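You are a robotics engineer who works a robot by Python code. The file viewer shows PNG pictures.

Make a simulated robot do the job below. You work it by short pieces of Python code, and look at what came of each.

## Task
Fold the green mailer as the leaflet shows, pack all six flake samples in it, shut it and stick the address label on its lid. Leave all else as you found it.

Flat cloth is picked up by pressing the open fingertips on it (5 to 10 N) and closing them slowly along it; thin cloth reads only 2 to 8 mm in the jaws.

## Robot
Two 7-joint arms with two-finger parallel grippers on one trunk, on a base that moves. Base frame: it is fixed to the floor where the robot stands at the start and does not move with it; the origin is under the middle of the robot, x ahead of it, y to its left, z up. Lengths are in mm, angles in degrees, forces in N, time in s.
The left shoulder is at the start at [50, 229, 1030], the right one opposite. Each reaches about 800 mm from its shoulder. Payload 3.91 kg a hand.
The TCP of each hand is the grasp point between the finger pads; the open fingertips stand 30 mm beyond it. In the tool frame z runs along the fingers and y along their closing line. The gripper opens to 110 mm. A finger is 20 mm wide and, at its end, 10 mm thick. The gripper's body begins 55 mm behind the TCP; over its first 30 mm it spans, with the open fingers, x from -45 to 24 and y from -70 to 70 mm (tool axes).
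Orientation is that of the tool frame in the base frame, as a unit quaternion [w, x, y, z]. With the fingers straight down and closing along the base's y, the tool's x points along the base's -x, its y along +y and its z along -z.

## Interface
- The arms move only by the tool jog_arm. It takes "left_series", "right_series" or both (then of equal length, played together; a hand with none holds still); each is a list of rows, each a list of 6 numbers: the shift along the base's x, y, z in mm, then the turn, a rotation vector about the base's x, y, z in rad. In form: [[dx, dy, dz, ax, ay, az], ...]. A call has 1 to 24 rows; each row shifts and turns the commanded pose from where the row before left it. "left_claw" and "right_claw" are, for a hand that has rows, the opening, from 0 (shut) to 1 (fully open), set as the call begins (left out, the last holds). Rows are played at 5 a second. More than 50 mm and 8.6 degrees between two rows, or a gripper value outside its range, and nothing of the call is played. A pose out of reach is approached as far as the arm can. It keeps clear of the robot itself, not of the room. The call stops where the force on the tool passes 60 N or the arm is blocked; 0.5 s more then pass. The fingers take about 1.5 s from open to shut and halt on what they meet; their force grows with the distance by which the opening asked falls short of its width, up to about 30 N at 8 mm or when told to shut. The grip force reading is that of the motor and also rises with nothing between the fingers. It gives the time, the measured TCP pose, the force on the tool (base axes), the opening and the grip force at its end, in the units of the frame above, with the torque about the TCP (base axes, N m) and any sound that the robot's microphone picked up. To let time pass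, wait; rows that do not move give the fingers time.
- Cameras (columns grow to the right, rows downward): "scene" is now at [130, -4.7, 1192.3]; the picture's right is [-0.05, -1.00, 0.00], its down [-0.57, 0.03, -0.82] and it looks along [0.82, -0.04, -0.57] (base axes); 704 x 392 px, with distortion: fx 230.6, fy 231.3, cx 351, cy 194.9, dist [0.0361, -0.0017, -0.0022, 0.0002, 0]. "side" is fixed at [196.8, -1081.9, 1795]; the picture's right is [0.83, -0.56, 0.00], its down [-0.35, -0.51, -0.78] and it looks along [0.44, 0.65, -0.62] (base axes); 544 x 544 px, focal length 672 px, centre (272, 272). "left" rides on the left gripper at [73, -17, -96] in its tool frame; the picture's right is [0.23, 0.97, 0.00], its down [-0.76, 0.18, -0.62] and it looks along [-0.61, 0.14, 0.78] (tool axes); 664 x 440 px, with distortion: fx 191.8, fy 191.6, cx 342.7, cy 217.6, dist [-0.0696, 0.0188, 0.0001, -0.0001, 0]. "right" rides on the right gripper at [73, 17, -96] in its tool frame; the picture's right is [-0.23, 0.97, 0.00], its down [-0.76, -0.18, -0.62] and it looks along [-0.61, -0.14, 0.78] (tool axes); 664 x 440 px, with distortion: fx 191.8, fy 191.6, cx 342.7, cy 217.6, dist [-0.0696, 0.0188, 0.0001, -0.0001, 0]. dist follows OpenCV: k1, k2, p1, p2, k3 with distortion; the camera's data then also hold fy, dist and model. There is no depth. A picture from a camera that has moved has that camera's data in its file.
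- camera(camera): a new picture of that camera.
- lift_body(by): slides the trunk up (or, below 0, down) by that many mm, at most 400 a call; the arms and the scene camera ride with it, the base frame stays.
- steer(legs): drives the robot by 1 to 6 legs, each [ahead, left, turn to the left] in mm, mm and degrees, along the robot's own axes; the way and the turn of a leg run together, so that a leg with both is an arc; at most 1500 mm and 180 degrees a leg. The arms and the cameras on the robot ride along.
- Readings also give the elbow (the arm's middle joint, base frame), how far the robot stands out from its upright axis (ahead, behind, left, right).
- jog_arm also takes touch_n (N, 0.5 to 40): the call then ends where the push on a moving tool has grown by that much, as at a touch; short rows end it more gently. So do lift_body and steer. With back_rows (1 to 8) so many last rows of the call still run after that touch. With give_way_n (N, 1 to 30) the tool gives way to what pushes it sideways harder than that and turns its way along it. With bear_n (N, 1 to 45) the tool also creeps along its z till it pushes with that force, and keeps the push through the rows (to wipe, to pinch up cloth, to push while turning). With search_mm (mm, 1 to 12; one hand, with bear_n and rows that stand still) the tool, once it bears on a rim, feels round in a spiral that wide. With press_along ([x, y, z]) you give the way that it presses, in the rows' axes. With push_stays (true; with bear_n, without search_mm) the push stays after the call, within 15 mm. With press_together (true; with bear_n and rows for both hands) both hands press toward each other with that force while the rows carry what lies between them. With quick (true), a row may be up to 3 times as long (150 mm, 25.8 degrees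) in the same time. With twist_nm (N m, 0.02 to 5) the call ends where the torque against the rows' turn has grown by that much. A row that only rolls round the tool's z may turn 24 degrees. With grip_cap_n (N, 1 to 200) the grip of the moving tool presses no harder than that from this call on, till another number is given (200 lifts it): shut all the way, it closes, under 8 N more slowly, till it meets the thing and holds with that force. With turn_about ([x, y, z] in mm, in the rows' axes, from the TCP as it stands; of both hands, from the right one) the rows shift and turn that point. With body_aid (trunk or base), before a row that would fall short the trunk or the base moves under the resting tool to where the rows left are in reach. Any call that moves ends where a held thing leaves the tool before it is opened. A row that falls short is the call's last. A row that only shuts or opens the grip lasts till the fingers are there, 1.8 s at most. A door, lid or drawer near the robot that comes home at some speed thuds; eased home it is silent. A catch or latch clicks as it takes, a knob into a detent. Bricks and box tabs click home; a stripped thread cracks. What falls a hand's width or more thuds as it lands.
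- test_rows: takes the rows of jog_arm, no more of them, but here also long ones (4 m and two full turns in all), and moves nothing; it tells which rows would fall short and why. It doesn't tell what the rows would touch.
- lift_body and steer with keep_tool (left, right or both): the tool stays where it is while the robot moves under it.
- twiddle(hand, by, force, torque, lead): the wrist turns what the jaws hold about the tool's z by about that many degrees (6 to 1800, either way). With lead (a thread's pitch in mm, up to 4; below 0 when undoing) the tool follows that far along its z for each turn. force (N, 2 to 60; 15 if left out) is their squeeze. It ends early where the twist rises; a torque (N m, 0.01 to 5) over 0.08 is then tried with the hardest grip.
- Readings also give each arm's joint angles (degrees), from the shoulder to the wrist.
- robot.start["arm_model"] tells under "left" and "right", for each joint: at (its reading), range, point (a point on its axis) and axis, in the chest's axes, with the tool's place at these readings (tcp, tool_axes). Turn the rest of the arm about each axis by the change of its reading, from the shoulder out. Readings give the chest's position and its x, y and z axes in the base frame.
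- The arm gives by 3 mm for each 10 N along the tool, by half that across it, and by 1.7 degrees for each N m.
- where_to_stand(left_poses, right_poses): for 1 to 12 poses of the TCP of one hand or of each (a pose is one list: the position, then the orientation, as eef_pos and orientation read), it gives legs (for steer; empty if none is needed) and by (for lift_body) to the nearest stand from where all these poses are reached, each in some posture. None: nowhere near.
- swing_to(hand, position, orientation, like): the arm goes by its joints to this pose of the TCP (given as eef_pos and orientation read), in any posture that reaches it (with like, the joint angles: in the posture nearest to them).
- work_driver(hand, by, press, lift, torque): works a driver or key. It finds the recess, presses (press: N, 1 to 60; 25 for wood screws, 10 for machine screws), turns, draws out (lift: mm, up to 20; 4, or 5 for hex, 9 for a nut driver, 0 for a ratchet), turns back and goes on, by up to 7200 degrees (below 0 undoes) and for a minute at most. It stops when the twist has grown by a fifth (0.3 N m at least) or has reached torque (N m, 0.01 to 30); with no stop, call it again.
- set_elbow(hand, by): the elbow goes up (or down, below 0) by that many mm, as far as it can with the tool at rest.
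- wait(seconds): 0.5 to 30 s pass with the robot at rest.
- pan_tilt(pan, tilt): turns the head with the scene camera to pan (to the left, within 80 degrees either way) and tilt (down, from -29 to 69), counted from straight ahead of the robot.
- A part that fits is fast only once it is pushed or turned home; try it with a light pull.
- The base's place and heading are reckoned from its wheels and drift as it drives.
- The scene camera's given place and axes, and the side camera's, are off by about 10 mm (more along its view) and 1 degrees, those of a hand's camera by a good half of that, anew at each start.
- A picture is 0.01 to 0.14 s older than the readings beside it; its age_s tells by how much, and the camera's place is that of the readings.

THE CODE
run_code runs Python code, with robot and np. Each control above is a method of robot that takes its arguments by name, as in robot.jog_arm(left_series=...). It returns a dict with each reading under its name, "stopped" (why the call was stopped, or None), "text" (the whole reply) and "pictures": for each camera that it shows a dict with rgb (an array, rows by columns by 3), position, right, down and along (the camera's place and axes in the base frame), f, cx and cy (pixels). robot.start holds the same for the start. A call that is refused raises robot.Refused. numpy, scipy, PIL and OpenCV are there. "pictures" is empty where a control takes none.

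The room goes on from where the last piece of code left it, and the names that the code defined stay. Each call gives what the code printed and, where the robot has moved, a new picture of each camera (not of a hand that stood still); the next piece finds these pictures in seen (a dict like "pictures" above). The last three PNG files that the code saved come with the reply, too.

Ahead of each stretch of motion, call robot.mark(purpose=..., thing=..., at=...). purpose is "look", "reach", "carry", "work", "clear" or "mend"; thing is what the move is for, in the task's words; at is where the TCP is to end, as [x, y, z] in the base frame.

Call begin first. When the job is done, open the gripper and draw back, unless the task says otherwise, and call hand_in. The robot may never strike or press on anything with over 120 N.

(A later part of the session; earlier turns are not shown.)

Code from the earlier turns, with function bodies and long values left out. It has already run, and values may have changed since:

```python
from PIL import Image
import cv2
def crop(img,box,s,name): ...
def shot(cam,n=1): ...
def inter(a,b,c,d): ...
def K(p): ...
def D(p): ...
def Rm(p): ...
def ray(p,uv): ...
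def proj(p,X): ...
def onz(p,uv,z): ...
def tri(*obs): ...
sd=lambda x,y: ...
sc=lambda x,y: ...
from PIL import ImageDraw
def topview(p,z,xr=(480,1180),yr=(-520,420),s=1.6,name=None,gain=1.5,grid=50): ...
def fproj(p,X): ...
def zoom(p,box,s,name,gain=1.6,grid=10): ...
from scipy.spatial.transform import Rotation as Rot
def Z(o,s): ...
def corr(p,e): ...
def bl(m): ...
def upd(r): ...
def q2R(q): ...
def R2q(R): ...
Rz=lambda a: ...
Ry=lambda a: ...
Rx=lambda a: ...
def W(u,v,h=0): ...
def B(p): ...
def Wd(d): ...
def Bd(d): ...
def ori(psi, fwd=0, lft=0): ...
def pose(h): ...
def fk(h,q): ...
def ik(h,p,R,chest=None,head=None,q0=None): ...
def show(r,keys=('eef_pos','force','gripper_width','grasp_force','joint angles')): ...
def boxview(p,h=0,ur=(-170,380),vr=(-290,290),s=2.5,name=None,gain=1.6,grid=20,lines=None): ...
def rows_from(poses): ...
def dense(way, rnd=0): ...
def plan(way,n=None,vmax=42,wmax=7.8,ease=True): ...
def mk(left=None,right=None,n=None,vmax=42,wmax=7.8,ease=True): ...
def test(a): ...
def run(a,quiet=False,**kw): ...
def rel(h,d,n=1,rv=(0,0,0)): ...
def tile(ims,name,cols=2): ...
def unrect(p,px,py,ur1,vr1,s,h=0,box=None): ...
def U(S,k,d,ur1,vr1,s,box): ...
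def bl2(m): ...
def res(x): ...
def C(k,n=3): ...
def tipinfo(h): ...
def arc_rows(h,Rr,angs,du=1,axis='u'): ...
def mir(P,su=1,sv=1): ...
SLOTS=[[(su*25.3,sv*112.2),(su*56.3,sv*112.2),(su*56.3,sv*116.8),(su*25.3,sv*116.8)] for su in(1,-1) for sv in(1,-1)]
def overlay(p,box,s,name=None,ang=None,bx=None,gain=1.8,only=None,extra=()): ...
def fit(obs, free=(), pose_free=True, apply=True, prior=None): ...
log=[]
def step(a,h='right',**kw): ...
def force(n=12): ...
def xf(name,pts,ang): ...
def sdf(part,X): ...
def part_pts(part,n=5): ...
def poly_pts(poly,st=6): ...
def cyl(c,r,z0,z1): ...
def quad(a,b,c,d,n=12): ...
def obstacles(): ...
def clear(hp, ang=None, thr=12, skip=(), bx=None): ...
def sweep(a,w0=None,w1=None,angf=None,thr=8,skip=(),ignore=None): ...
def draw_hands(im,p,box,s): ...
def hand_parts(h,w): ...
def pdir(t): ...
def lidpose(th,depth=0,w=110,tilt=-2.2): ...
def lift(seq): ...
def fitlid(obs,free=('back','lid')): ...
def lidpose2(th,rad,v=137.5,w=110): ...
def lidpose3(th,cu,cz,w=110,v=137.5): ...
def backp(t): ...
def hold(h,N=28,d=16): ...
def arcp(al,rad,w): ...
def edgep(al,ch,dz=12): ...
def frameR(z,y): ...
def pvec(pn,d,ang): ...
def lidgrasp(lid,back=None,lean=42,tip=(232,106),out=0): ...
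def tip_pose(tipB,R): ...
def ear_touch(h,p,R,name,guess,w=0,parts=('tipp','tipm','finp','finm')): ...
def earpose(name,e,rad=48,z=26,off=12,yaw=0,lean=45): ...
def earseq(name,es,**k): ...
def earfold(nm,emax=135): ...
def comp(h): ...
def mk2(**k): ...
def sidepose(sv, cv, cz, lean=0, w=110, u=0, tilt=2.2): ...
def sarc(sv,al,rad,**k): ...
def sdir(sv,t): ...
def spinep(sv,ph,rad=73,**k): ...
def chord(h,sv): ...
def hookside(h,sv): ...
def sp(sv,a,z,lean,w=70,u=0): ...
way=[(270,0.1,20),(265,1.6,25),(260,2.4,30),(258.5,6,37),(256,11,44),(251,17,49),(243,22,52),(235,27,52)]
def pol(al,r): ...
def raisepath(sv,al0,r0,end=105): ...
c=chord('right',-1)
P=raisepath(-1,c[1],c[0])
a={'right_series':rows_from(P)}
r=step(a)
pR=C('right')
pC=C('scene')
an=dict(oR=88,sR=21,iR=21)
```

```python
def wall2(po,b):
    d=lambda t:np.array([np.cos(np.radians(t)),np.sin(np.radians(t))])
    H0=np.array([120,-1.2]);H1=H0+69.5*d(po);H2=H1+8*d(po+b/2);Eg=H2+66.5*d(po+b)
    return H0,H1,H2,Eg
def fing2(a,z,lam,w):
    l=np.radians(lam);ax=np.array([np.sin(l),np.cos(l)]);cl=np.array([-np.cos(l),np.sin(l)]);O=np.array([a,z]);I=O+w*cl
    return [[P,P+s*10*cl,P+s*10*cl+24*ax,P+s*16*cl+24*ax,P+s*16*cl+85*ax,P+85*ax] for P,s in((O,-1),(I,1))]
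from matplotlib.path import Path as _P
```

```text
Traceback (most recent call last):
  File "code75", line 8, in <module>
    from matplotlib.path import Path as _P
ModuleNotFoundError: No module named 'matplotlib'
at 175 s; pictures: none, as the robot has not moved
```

```python
def sd2(poly,pts):
    c=np.array(poly,np.float32).reshape(-1,1,2);return np.array([-cv2.pointPolygonTest(c,(float(x),float(y)),True) for x,y in pts])
def sim2(way,po=89,b0=45,name='a.png',n=3):
    Q=np.concatenate([np.linspace(a,b,n,endpoint=False) for a,b in zip(way[:-1],way[1:])]+[[way[-1]]]);ims=[];b=b0
    for q in Q:
        F=fing2(*q)
        def gap(b):
            H0,H1,H2,Eg=wall2(po,b);pts=np.r_[np.linspace(H1,H2,4),np.linspace(H2,Eg,45)];ds=[sd2(f,pts)-1.8 for f in F];return ds
        b=min(b+25,186)
        while b>10 and min(d.min() for d in gap(b-1))>0: b-=1
        ds=gap(b);k=int(np.argmin([d.min() for d in ds]));H0,H1,H2,Eg=wall2(po,b)
        go=sd2(F[0],np.linspace(H0,H1,50)).min()-1.8
        print(np.round(q),'b',b,'OI'[k],'l %.0f'%((ds[k].argmin()-4)*1.5),'gap %.1f'%ds[k].min(),'O-outer %.1f'%go,'Idist %.0f'%np.linalg.norm(F[1][0]-H2))
        im=Image.new('RGB',(300,300),'white');d=ImageDraw.Draw(im);T=lambda p:(float(p[0]-20)*1.6,float(175-p[1])*1.6)
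        d.line([T((20,-1.2))]+[T(p) for p in(H0,H1,H2,Eg)],fill='green',width=5)
        for f in F:d.polygon([T(p) for p in f],outline='blue')
        ims.append(im)
    tile(ims,name,cols=7)
ROLL=[(92.4,105,45,70),(91,90,42,40),(101,85,33,40),(113,83,21,40),(123,79,17,40),(128,68,16,40),(126,52,15,40),(125,36,10,40),(125,18,1,40)]
sim2(np.array(ROLL,float))
```

```text
[ 92. 105.  45.  70.] b 46 O l 30 gap 0.7 O-outer 35.0 Idist 109
[ 92. 100.  44.  60.] b 52 O l 26 gap 0.0 O-outer 31.4 Idist 96
[91. 95. 43. 50.] b 61 O l 22 gap 0.2 O-outer 28.2 Idist 82
[91. 90. 42. 40.] b 72 O l 20 gap 0.3 O-outer 25.2 Idist 69
[94. 88. 39. 40.] b 71 O l 16 gap 0.0 O-outer 21.7 Idist 66
[98. 87. 36. 40.] b 71 O l 12 gap 0.0 O-outer 18.1 Idist 62
[101.  85.  33.  40.] b 71 O l 9 gap 0.2 O-outer 14.5 Idist 59
[105.  84.  29.  40.] b 62 I l 57 gap 0.3 O-outer 11.7 Idist 55
[109.  84.  25.  40.] b 64 I l 60 gap 0.4 O-outer 9.8 Idist 51
[113.  83.  21.  40.] b 66 I l 56 gap 0.3 O-outer 9.4 Idist 47
[116.  82.  20.  40.] b 67 I l 52 gap 0.3 O-outer 9.2 Idist 43
[120.  80.  18.  40.] b 68 I l 48 gap 0.2 O-outer 9.1 Idist 39
[123.  79.  17.  40.] b 70 I l 45 gap 0.8 O-outer 9.0 Idist 36
[125.  75.  17.  40.] b 73 I l 42 gap 0.0 O-outer 6.0 Idist 33
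[126.  72.  16.  40.] b 79 I l 30 gap 0.6 O-outer 4.3 Idist 29
[128.  68.  16.  40.] b 85 I l 27 gap 0.2 O-outer 5.0 Idist 27
[127.  63.  16.  40.] b 96 I l 27 gap 0.4 O-outer 4.4 Idist 27
[127.  57.  15.  40.] b 106 I l 27 gap 0.0 O-outer 3.9 Idist 27
[126.  52.  15.  40.] b 116 I l 28 gap 0.4 O-outer 3.3 Idist 29
[126.  47.  13.  40.] b 125 I l 32 gap 0.1 O-outer 3.0 Idist 32
[125.  41.  12.  40.] b 133 I l 34 gap 0.4 O-outer 2.8 Idist 36
[125.  36.  10.  40.] b 139 I l 39 gap 0.3 O-outer 2.6 Idist 40
[125.  30.   7.  40.] b 145 I l 45 gap 0.0 O-outer 2.7 Idist 46
[125.  24.   4.  40.] b 150 I l 51 gap 0.2 O-outer 2.8 Idist 52
[125.  18.   1.  40.] b 154 I l 58 gap 0.2 O-outer 2.9 Idist 59
at 175 s; pictures: none, as the robot has not moved
```

```python
def rollrows(sv,way,cur=None,h=None):
    P=[sp(sv,q[0],q[1],q[2],q[3]) for q in way]
    if h: P=[pose(h)]+P
    return rows_from(P)
R1=[(91,97,44,52),(91,90,42,40),(96,87,38,40),(101,85,33,40),(107,84,27,40),(113,83,21,40),(123,79,17,40),(128,68,16,40)]
robot.mark(purpose='work',thing='right inner side wall of the mailer',at=list(map(float,sp(-1,125,18,1,40)[0])))
a={'right_series':rollrows(-1,R1,h='right')};test(a);sweep(a,w1={'right':40},skip=('oR','sR','iR'),thr=10)
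r=step(a,right_claw=40/110);print(Bd(r['left_force']))
pR=C('right');pC=C('scene');an=dict(oR=88,sR=43,iR=43)
tile([overlay(pR,(150,20,560,320),2.4,None,an,only=['oR','sR','iR']),overlay(pC,(340,150,460,270),6,None,an,only=['oR','sR','iR'])],'a.png')
```

```text
8 rows: every row is in reach
clearance: [(0.3, 'l', 'tipm', 'base', 'row0'), (0.4, 'l', 'tipp', 'base', 'row0')]
t 176.9 None tip [array([   1.4, -126.9,   68.1]), array([  1.3, -88.4,  79.2])] F [-0.4 -0.1  2.8] T [0.02, -0.01, -0.01]
[-2.   4.6 25.3]
at 177 s; pictures: scene, right, side, a.png
```

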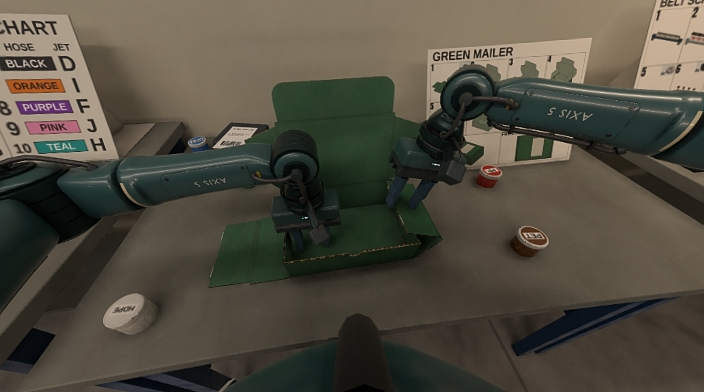

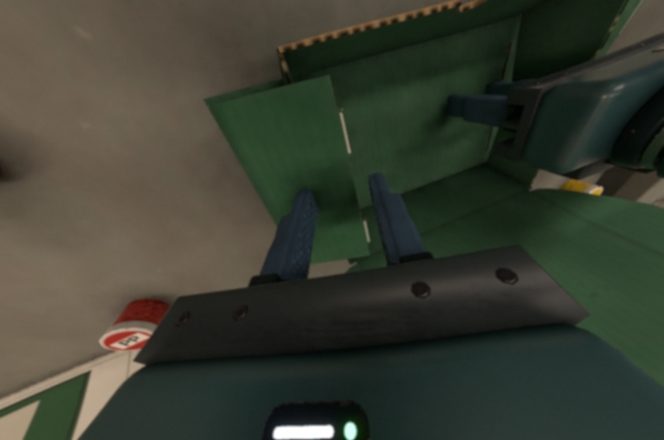

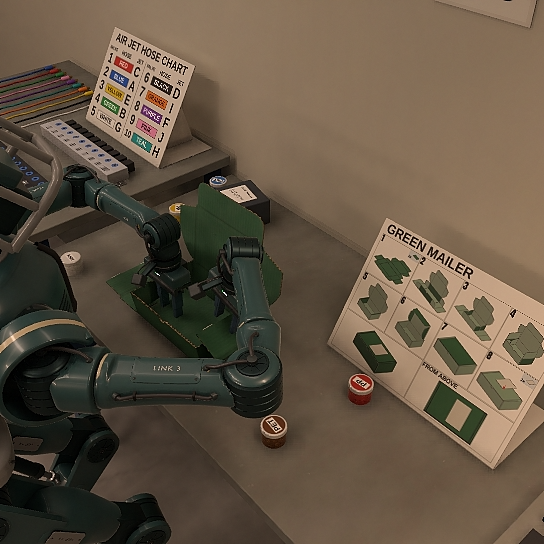

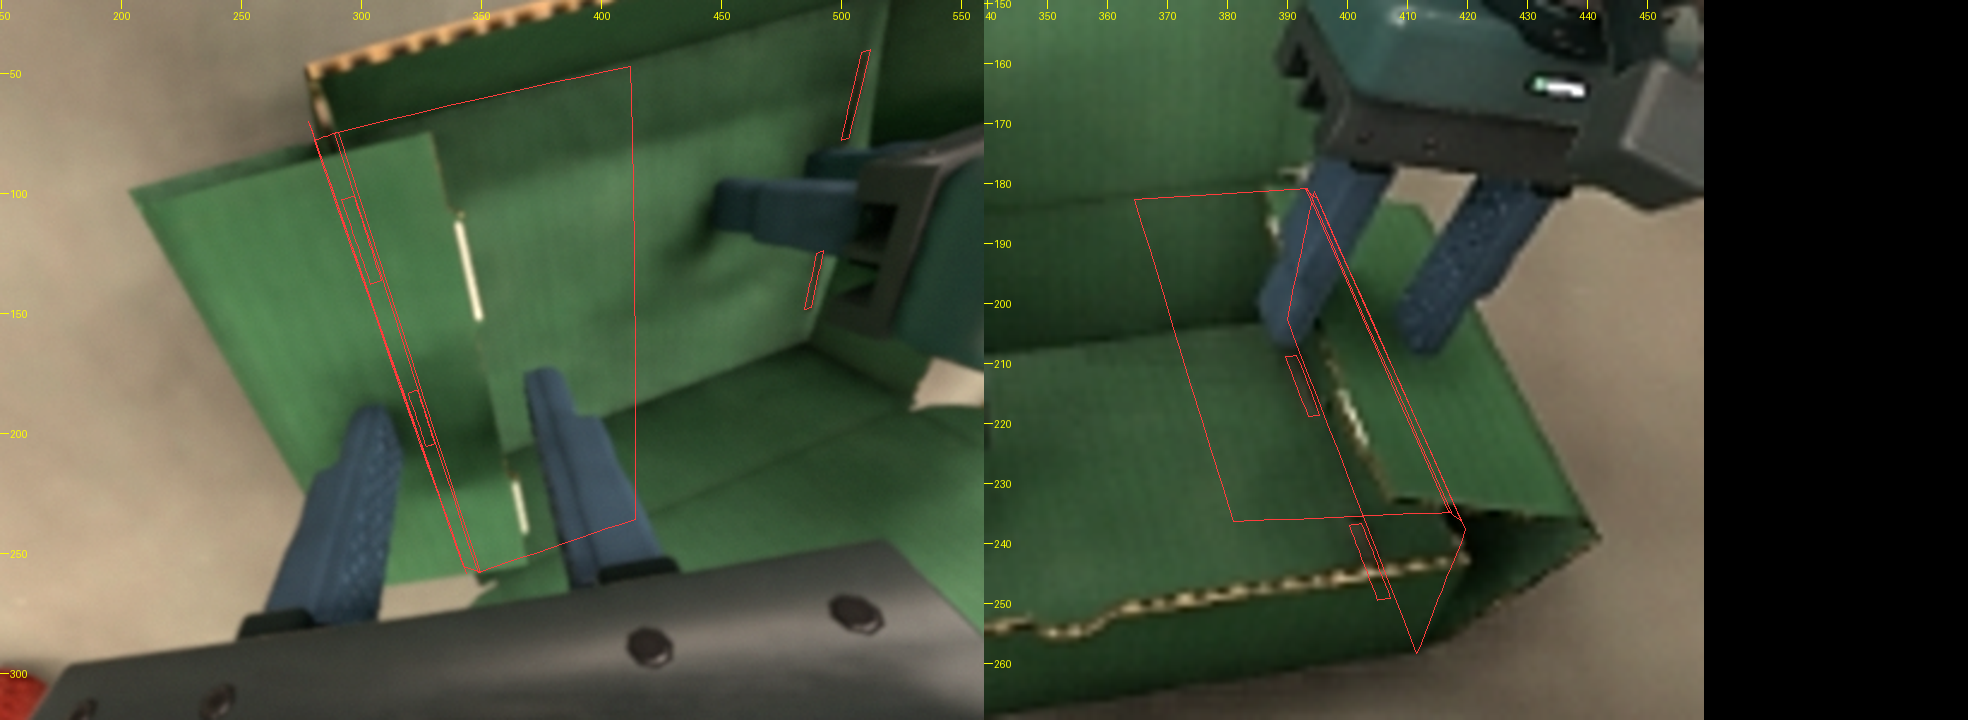

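```python
robot.mark(purpose='mend',thing='right inner side wall of the mailer',at=list(map(float,sp(-1,205,60,48,44)[0])))
R2=[(130,78,22,44),(135,90,29,44),(142,103,36,44),(153,113,43,44),(170,114,48,44),(188,103,48,44),(200,82,48,44),(203,62,48,44)]
a={'right_series':rollrows(-1,R2,h='right')};test(a)
r=step(a,right_claw=44/110)
pR=C('right');pC=C('scene');an=dict(oR=55,sR=31,iR=31)
tile([overlay(pR,(200,20,560,320),2.6,None,an,only=['oR','sR','iR']),overlay(pC,(360,150,480,270),6.5,None,an,only=['oR','sR','iR'])],'a.png')
```

```text
8 rows: every row is in reach
t 179.1 None tip [array([  -1.6, -203.8,   60.3]), array([  -1.7, -174.5,   93.1])] F [ 0.3  0.3 -1.1] T [-0.03, 0.0, -0.01]
at 179 s; pictures: scene, right, side, a.png
```

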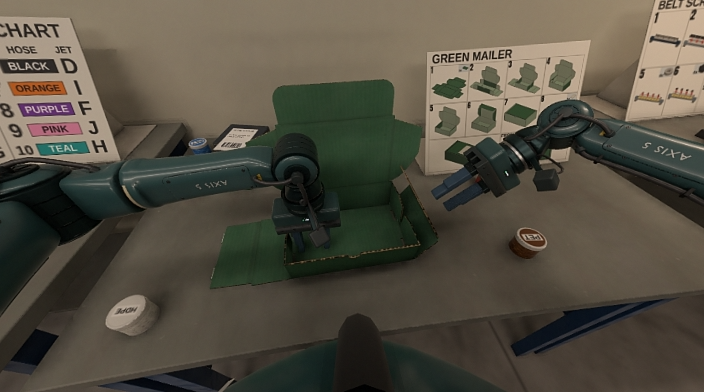

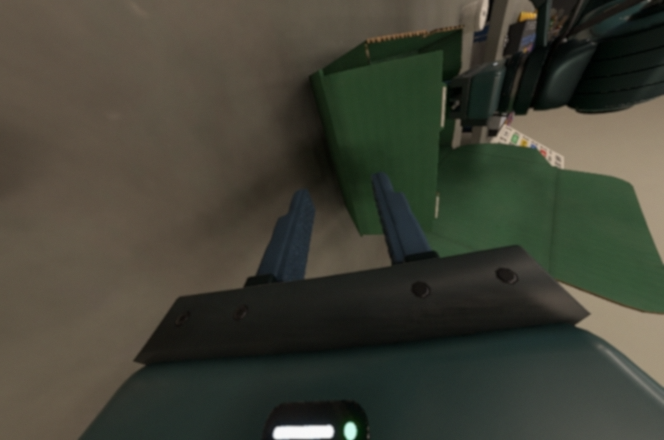

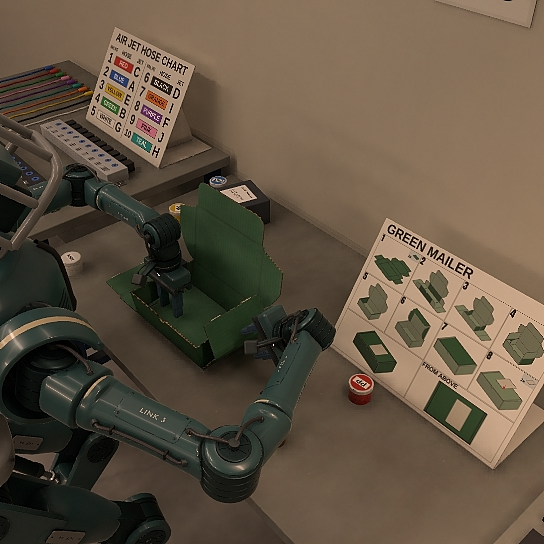

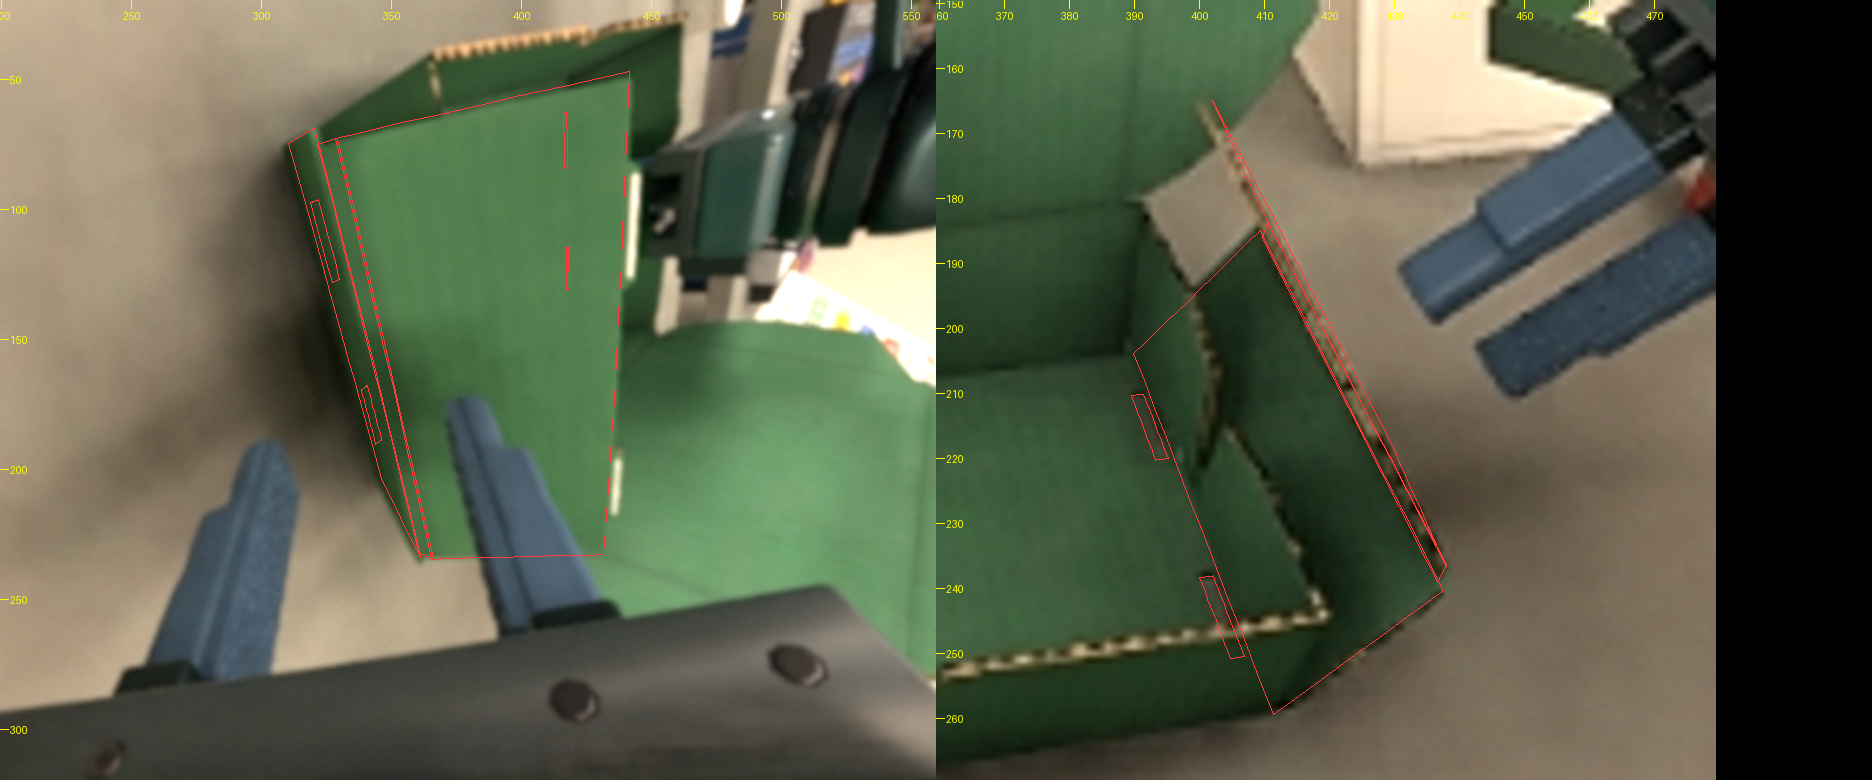

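```python
robot.mark(purpose='work',thing='right inner side wall of the mailer',at=list(map(float,sp(-1,126,23,0,44)[0])))
R3=[(186,47,50,44),(167,42,52,44),(151,42,50,44),(142,44,45,44),(134,46,39,44),(128,47,33,44),(126,47,28,44)]
a={'right_series':rollrows(-1,R3,h='right')};test(a)
r=step(a);print(Bd(r['left_force']))
pR=C('right');pC=C('scene');an=dict(oR=87,sR=53,iR=53)
tile([overlay(pR,(150,20,510,320),2.6,None,an,only=['oR','sR','iR']),overlay(pC,(340,150,460,270),6.5,None,an,only=['oR','sR','iR'])],'a.png')
```

```text
7 rows: every row is in reach
t 180.9 None tip [array([  -0.6, -125. ,   49.4]), array([ -0.5, -86.1,  70. ])] F [-0.4 -0.2  2.5] T [0.1, 0.02, 0.03]
[-1.9  3.7 25.6]
at 181 s; pictures: scene, right, side, a.png
```

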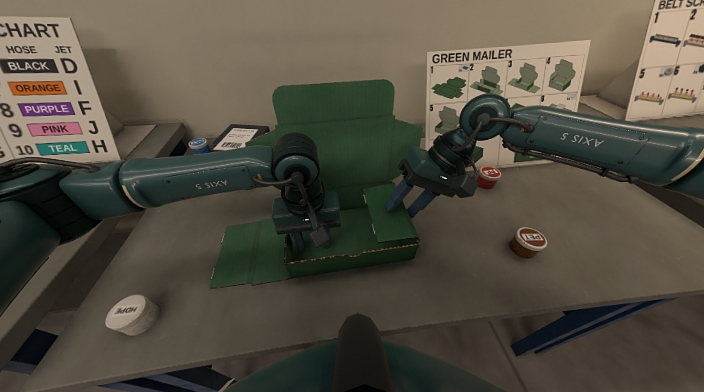

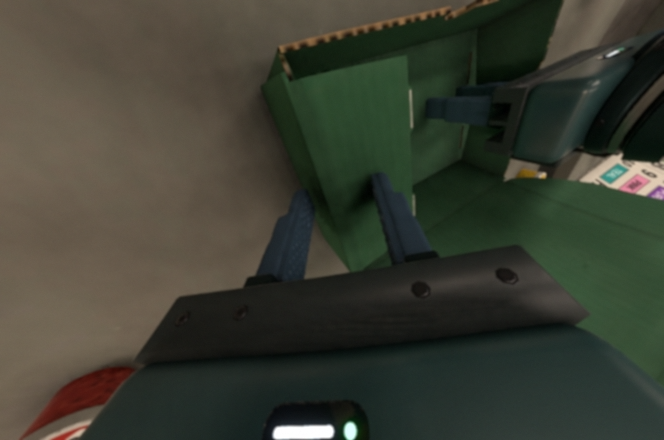

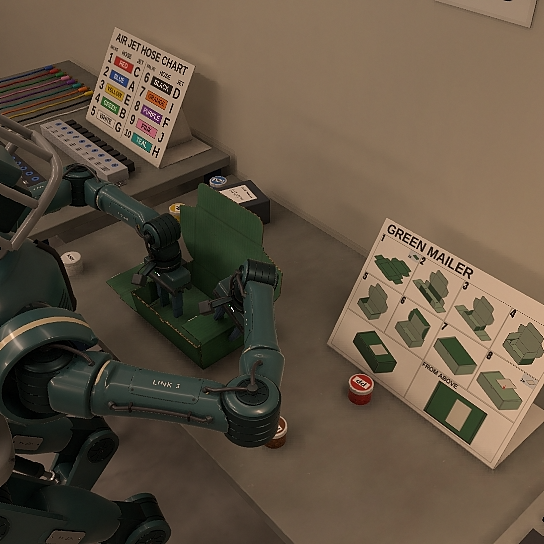

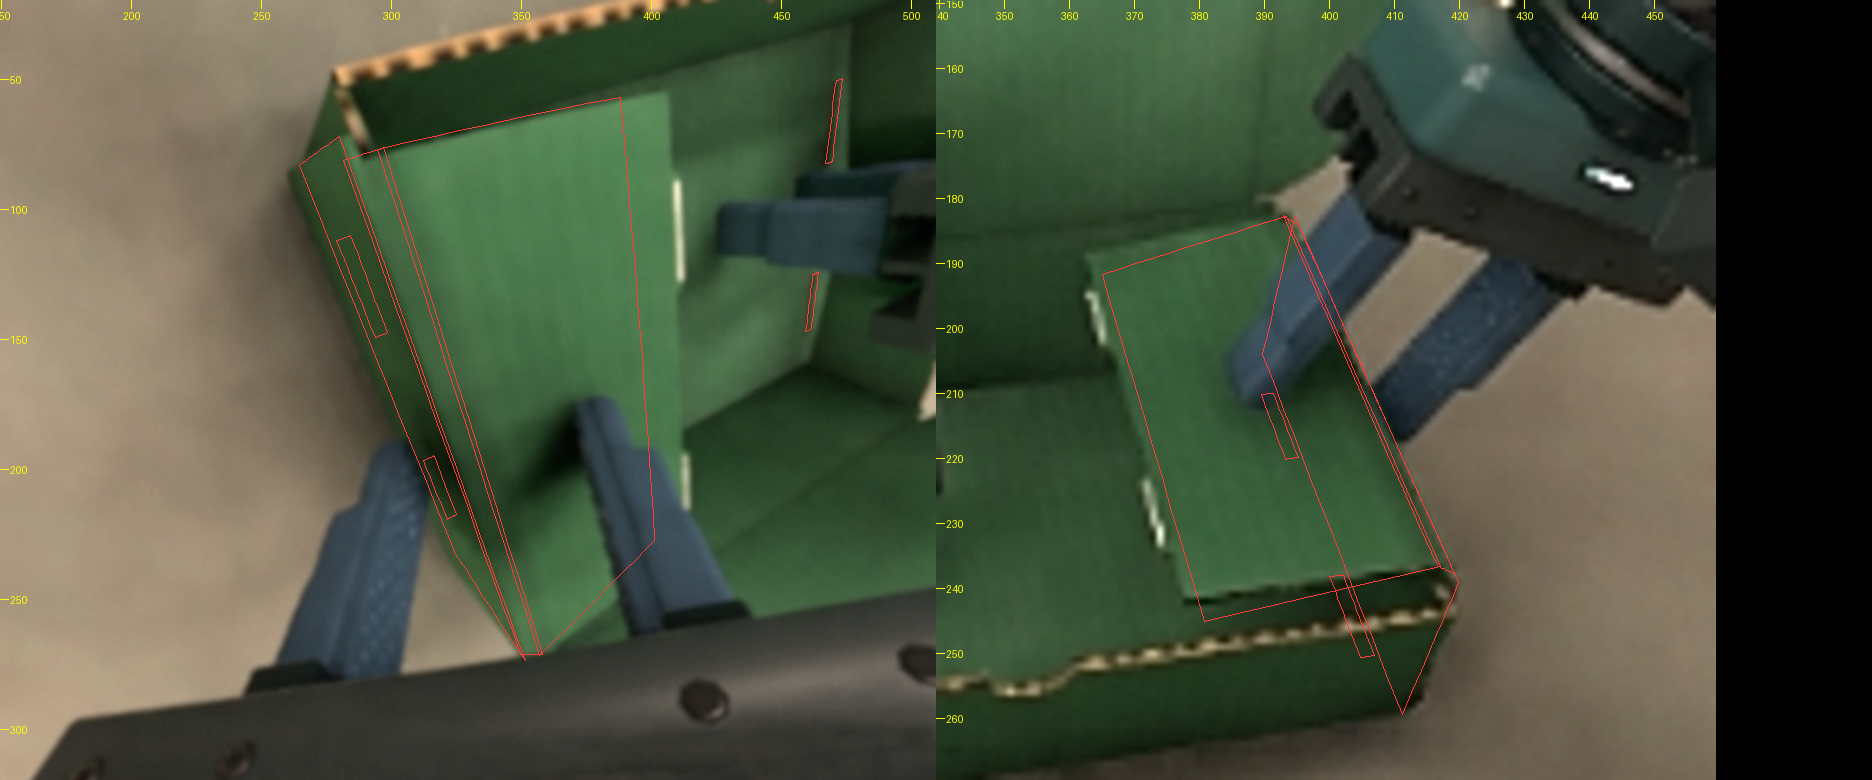

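```python
R4=[(126,47,28,44),(126,44,21,44),(126,40,15,44),(126.5,35,9,44),(127,29,4,44),(128,22,0,44)]
a={'right_series':rollrows(-1,R4)};sweep(a,skip=('oR','sR','iR','eFR','eBR'),thr=14)
r=step(a,touch_n=18);print(Bd(r['left_force']))
pR=C('right');pC=C('scene');an=dict(oR=85,sR=75,iR=75)
tile([overlay(pR,(150,20,510,320),2.6,None,an,only=['oR','sR','iR']),overlay(pC,(340,150,460,270),6.5,None,an,only=['oR','sR','iR'])],'a.png')
```

```text
clearance: [(1.6, 'l', 'tipm', 'base', 'row0'), (1.7, 'l', 'tipp', 'base', 'row0'), (12.4, 'l', 'finp', 'eFL', 'row0')]
t 182.8 None tip [array([   0.3, -126.8,   22.7]), array([  0.5, -82.6,  22.7])] F [0.1 2.2 1.1] T [0.1, -0.02, 0.01]
[-1.8  3.4 24.8]
at 183 s; pictures: scene, right, side, a.png
```

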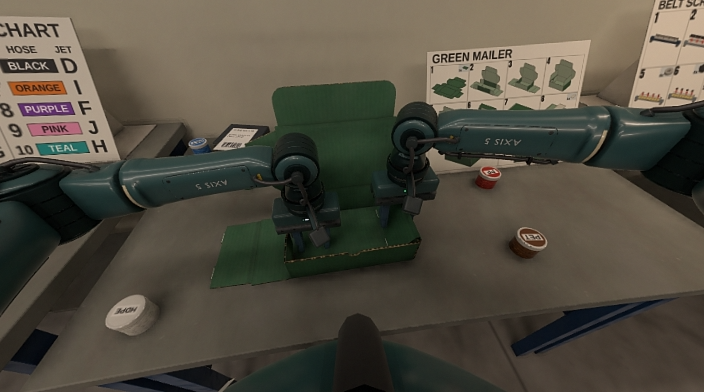

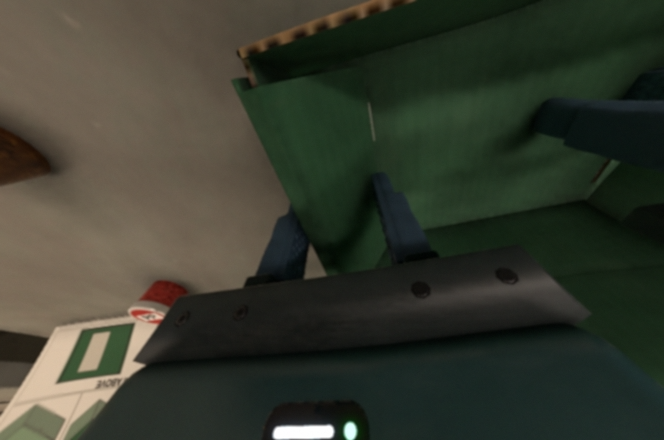

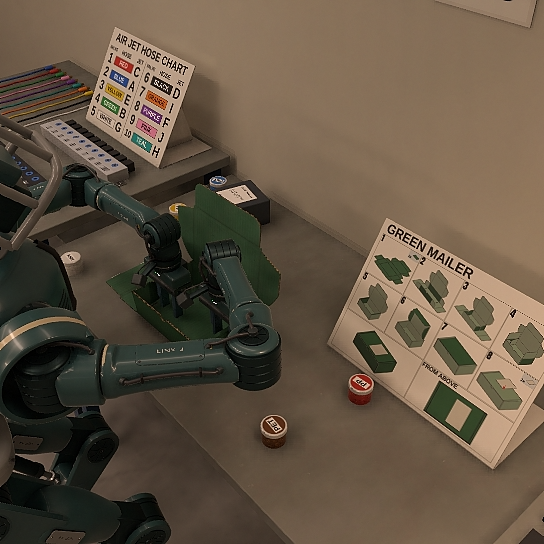

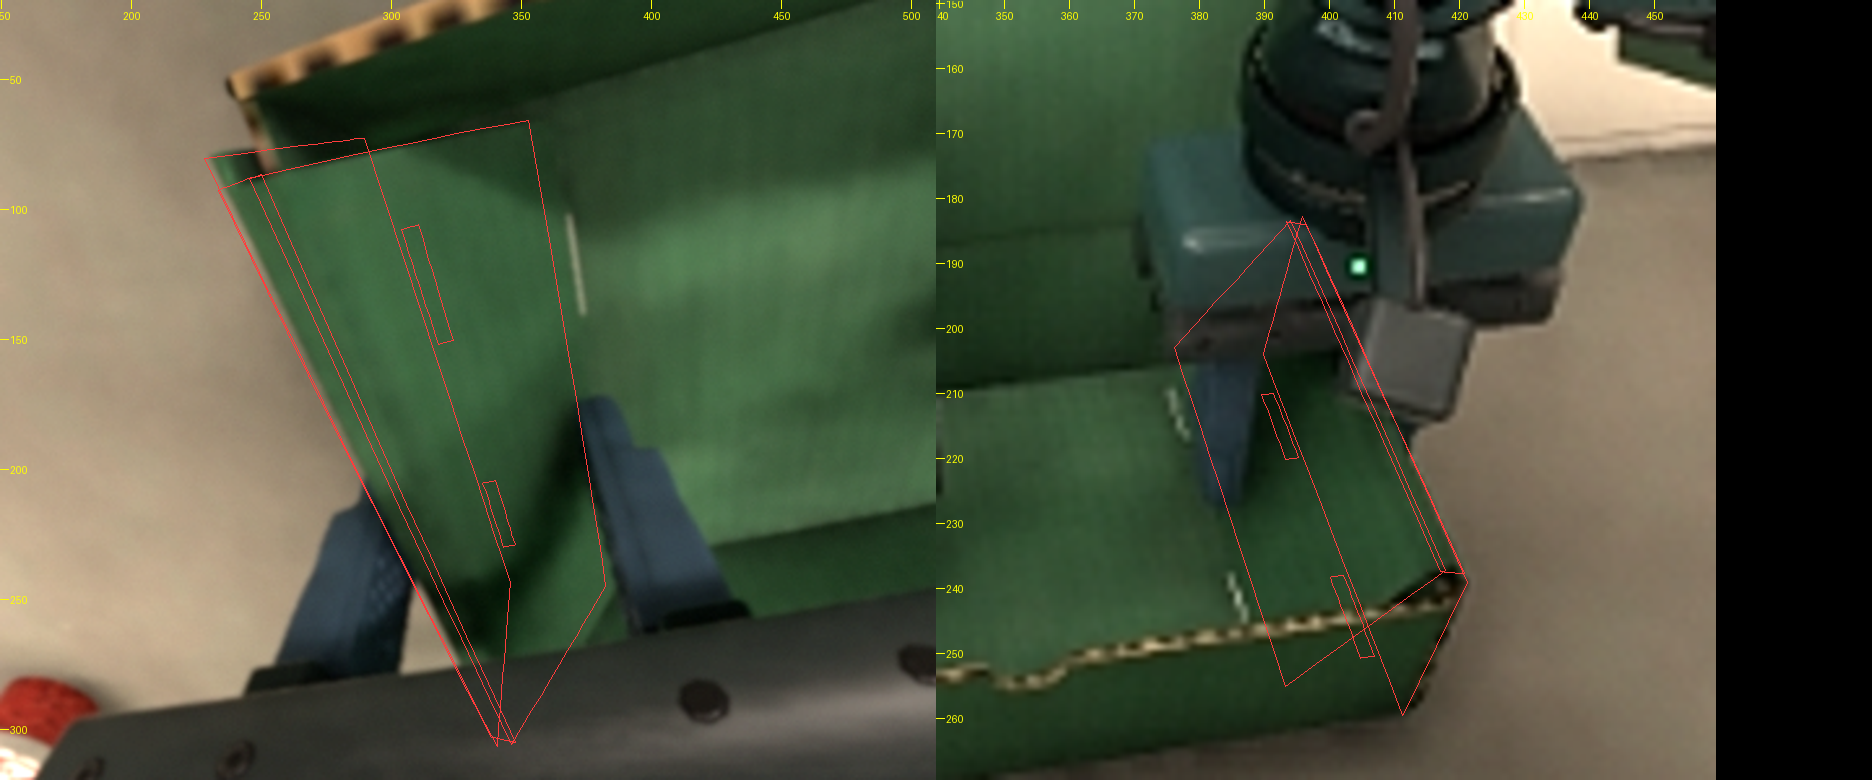

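```python
def extra(r):
    for l in r['text'].split('\n'):
        if not l.startswith(('left_','right_','t:','trunk','robot x','stands','chest','head')): print('  |',l)
def pinchwall(h,sv,ctr=116.3,wend=6):
    c0=abs(B(pose(h)[0])[1])
    for w,c in((34,ctr-4),(21,ctr),(wend,ctr)):
        a=rel(h,(0,sv*(c-c0),0),1);c0=c
        if w==wend: a[h+'_series']+=[[0]*6]*2
        r=step(a,h,**{h+'_claw':w/110});print('   w',r[h+'_gripper_width'],'g',r[h+'_grasp_force']);extra(r)
    return r
r=pinchwall('right',-1)
pR=C('right');pC=C('scene');pL=C('left');an=dict(oR=90,sR=90,iR=91)
tile([overlay(pR,(200,20,510,320),2.6,None,an,only=['oR','sR','iR'],gain=2.5),overlay(pC,(340,150,460,270),6.5,None,an,only=['oR','sR','iR'],gain=2.5)],'a.png')
zoom(pL,(330,130,560,330),4,'b.png',3)
```

```text
t 183.5 None tip [array([  -0.3, -129.1,   22.7]), array([ -0.1, -94.4,  22.9])] F [-0.4  2.8  0.1] T [0.05, 0.01, 0.03]
   w 34.7 g 1.6
  | right joints allow a turn about the tool's z of: [290.0, -50.0]
t 184.3 None tip [array([   0.1, -125. ,   20.5]), array([   0.2, -103.3,   20.5])] F [ 1.5  4.6 -1.5] T [0.16, -0.04, 0.01]
   w 21.7 g 2.8
  | right joints allow a turn about the tool's z of: [290.0, -50.0]
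t 185.3 None tip [array([   0.2, -122.4,   22.5]), array([   0.3, -112.8,   22.5])] F [-0.8 -1.1  1.3] T [0.21, 0.02, 0.06]
   w 9.6 g 13.7
  | right joints allow a turn about the tool's z of: [290.0, -50.0]
at 185 s; pictures: scene, right, side, a.png, b.png
```

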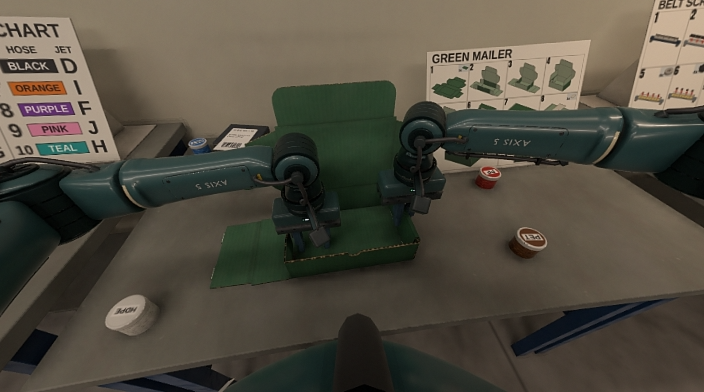

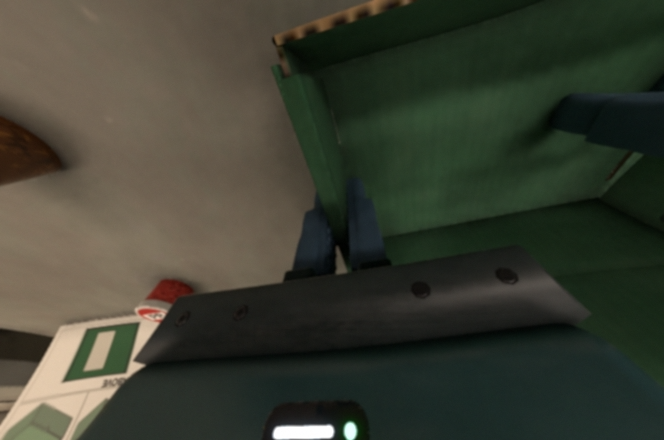

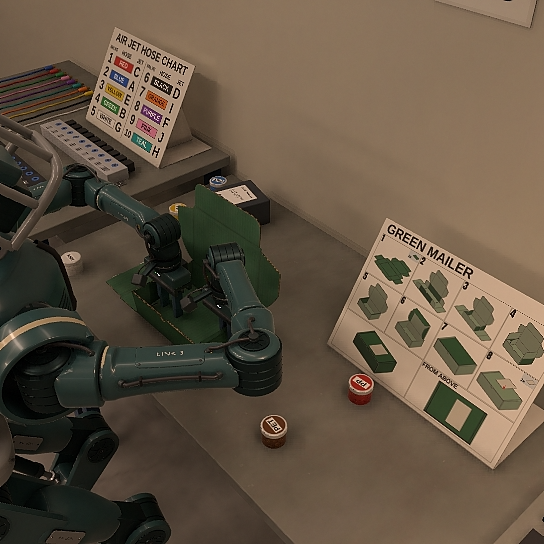

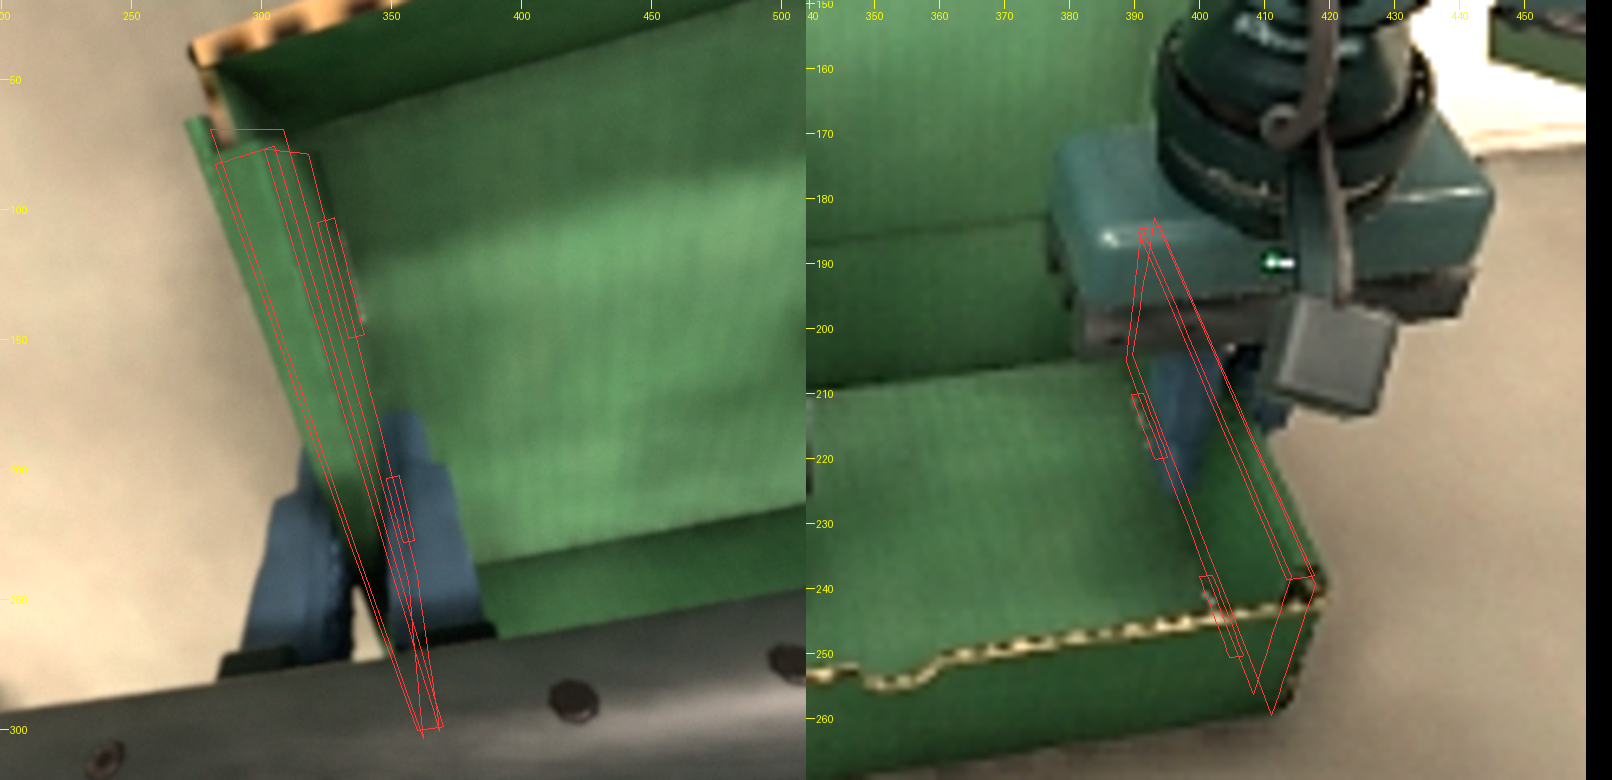

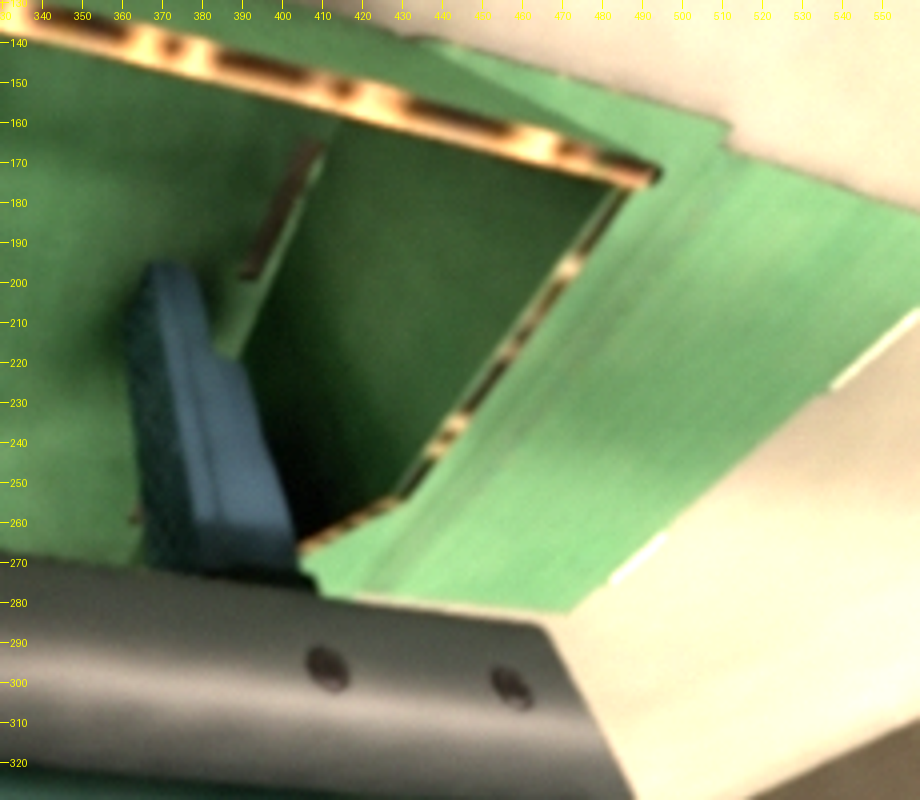

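```python
print(r['text']);print([k for k in r if 'sound' in k.lower()],[ (x.get('t'),x.get('sound'),x.get('sounds')) for x in log[-4:]])
pR=C('right',8);pC=C('scene',8);pL=C('left',8)
tile([zoom(pR,(300,60,370,170),8,None,3.5),zoom(pC,(380,200,420,260),14,None,3.2),zoom(pL,(60,60,200,240),5,None,3.5)],'a.png',cols=3)
```

```text
t: 185.3
left_eef_pos: [648.3, -14.9, 813.8]
left_orientation: [0.003, -0.076, 0.997, 0.0]
left_force: [-1.7, 3.3, 25.1]
left_mean force: [-2.6, 3.29, 25.39]
left_still pressing with: 25
left_torque: [0.04, 0.13, 0.02]
left_gripper_width: 39.8
left_grasp_force: 0.0
left_joint angles: [77.0, 30.7, -84.3, 111.6, -100.9, 93.2, -91.4]
left_elbow: [579.4, 279.3, 988.9]
right_eef_pos: [691.6, -198.5, 835.8]
right_orientation: [0.002, -0.074, 0.997, 0.001]
right_force: [-0.6, -1.2, 1.3]
right_mean force: [-0.66, 1.04, 0.66]
right_torque: [0.2, 0.05, 0.06]
right_gripper_width: 9.6
right_grasp_force: 13.7
right_joint angles: [90.9, 33.4, -95.5, 104.9, -90.6, 84.8, -116.9]
right_elbow: [578.3, -474.8, 1051.1]
right joints allow a turn about the tool's z of: [290.0, -50.0]
trunk travel left (down, up): [-270.0, 233.0]
robot x, y, heading: [256.1, -94.2, 0.3]
stands out: [480.0, 295.0, 429.0, 443.0]
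chest position: [256.8, -92.9, 1048.7]
chest axes: [[1.0, 0.0037, 0.0019], [-0.0037, 1.0, 0.0003], [-0.0019, -0.0003, 1.0]]
head pan, tilt: [0.0, 44.9]
[] [(182.8, None, None), (183.5, None, None), (184.3, None, None), (185.3, None, None)]
at 185 s; pictures: none, as the robot has not moved
```

```python
tile([zoom(pR,(300,60,370,170),7,None,3.5),zoom(pC,(380,200,420,260),12,None,3.2)],'b.png')
zoom(pL,(40,60,200,240),5,'c.png',3.5)
```

```text
at 185 s; pictures: b.png, c.png
```

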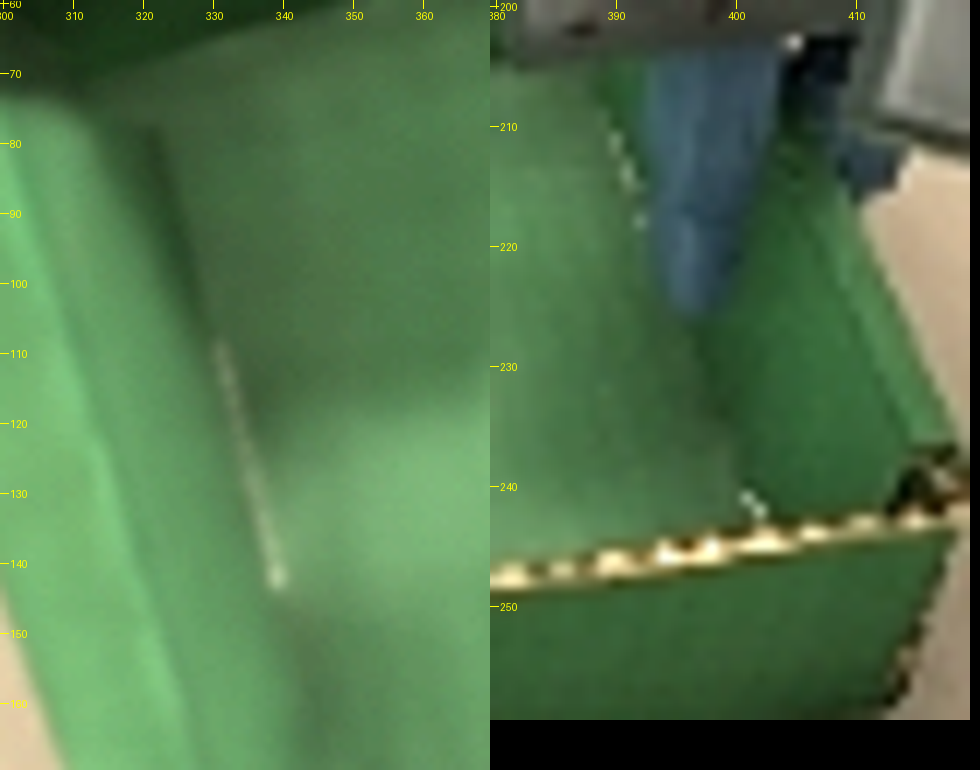

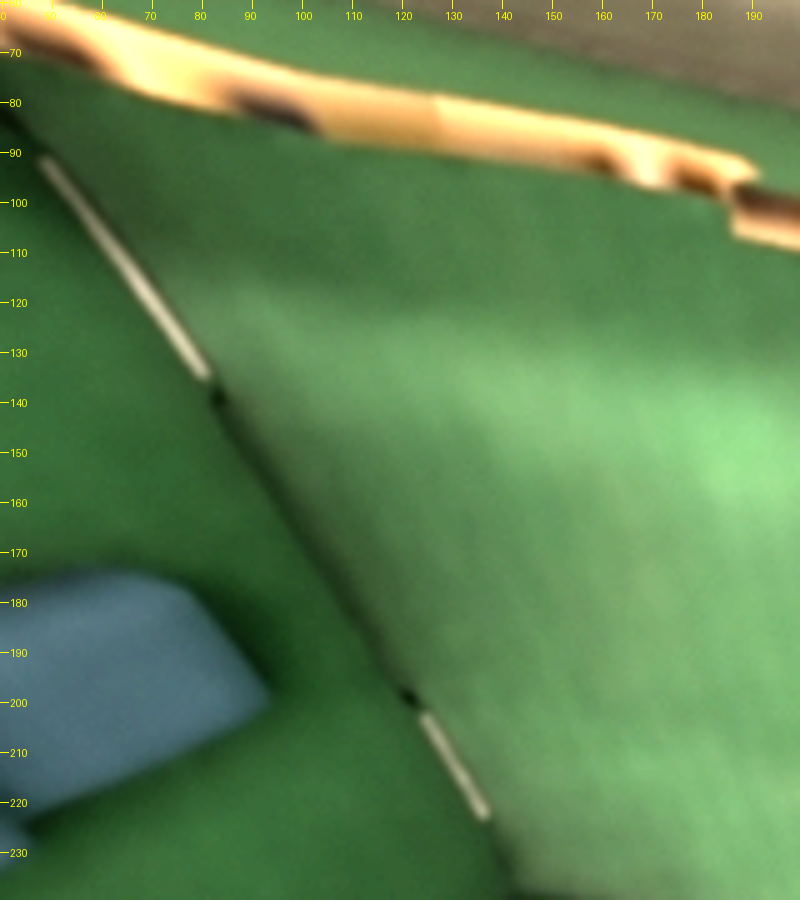

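```python
def tipwall(h,sv,deg,n=3,zs=68):
    p,R=pose(h);c=B(p);piv=W(c[0],c[1],zs);P=[]
    for t in np.linspace(0,deg,n+1):
        Q=Rot.from_rotvec(Wd([sv*np.radians(t),0,0]));P.append((piv+Q.apply(p-piv),Q*R))
    return {h+'_series':rows_from(P)}
a=tipwall('right',-1,3);print(np.round(a['right_series'],3),Bd(np.array(a['right_series'])[:,:3].sum(0)))
r=step(a,right_claw=3/110);print(r['right_gripper_width'],r['right_grasp_force']);extra(r)
pL=C('left',5);zoom(pL,(40,60,200,240),5,'c.png',3.5)
```

```text
[[ 0.  -0.3  0.  -0.  -0.  -0. ]
 [ 0.  -0.3  0.  -0.  -0.  -0. ]
 [ 0.  -0.3  0.  -0.  -0.  -0. ]] [-0.  -0.8  0. ]
t 186.3 None tip [array([   0.2, -123.1,   22.4]), array([   0.2, -114.1,   22.2])] F [-0.2 -0.9 -0.2] T [0.69, -0.11, 0.02]
9.0 18.7
  | right joints allow a turn about the tool's z of: [280.0, -50.0]
at 186 s; pictures: scene, side, c.png
```

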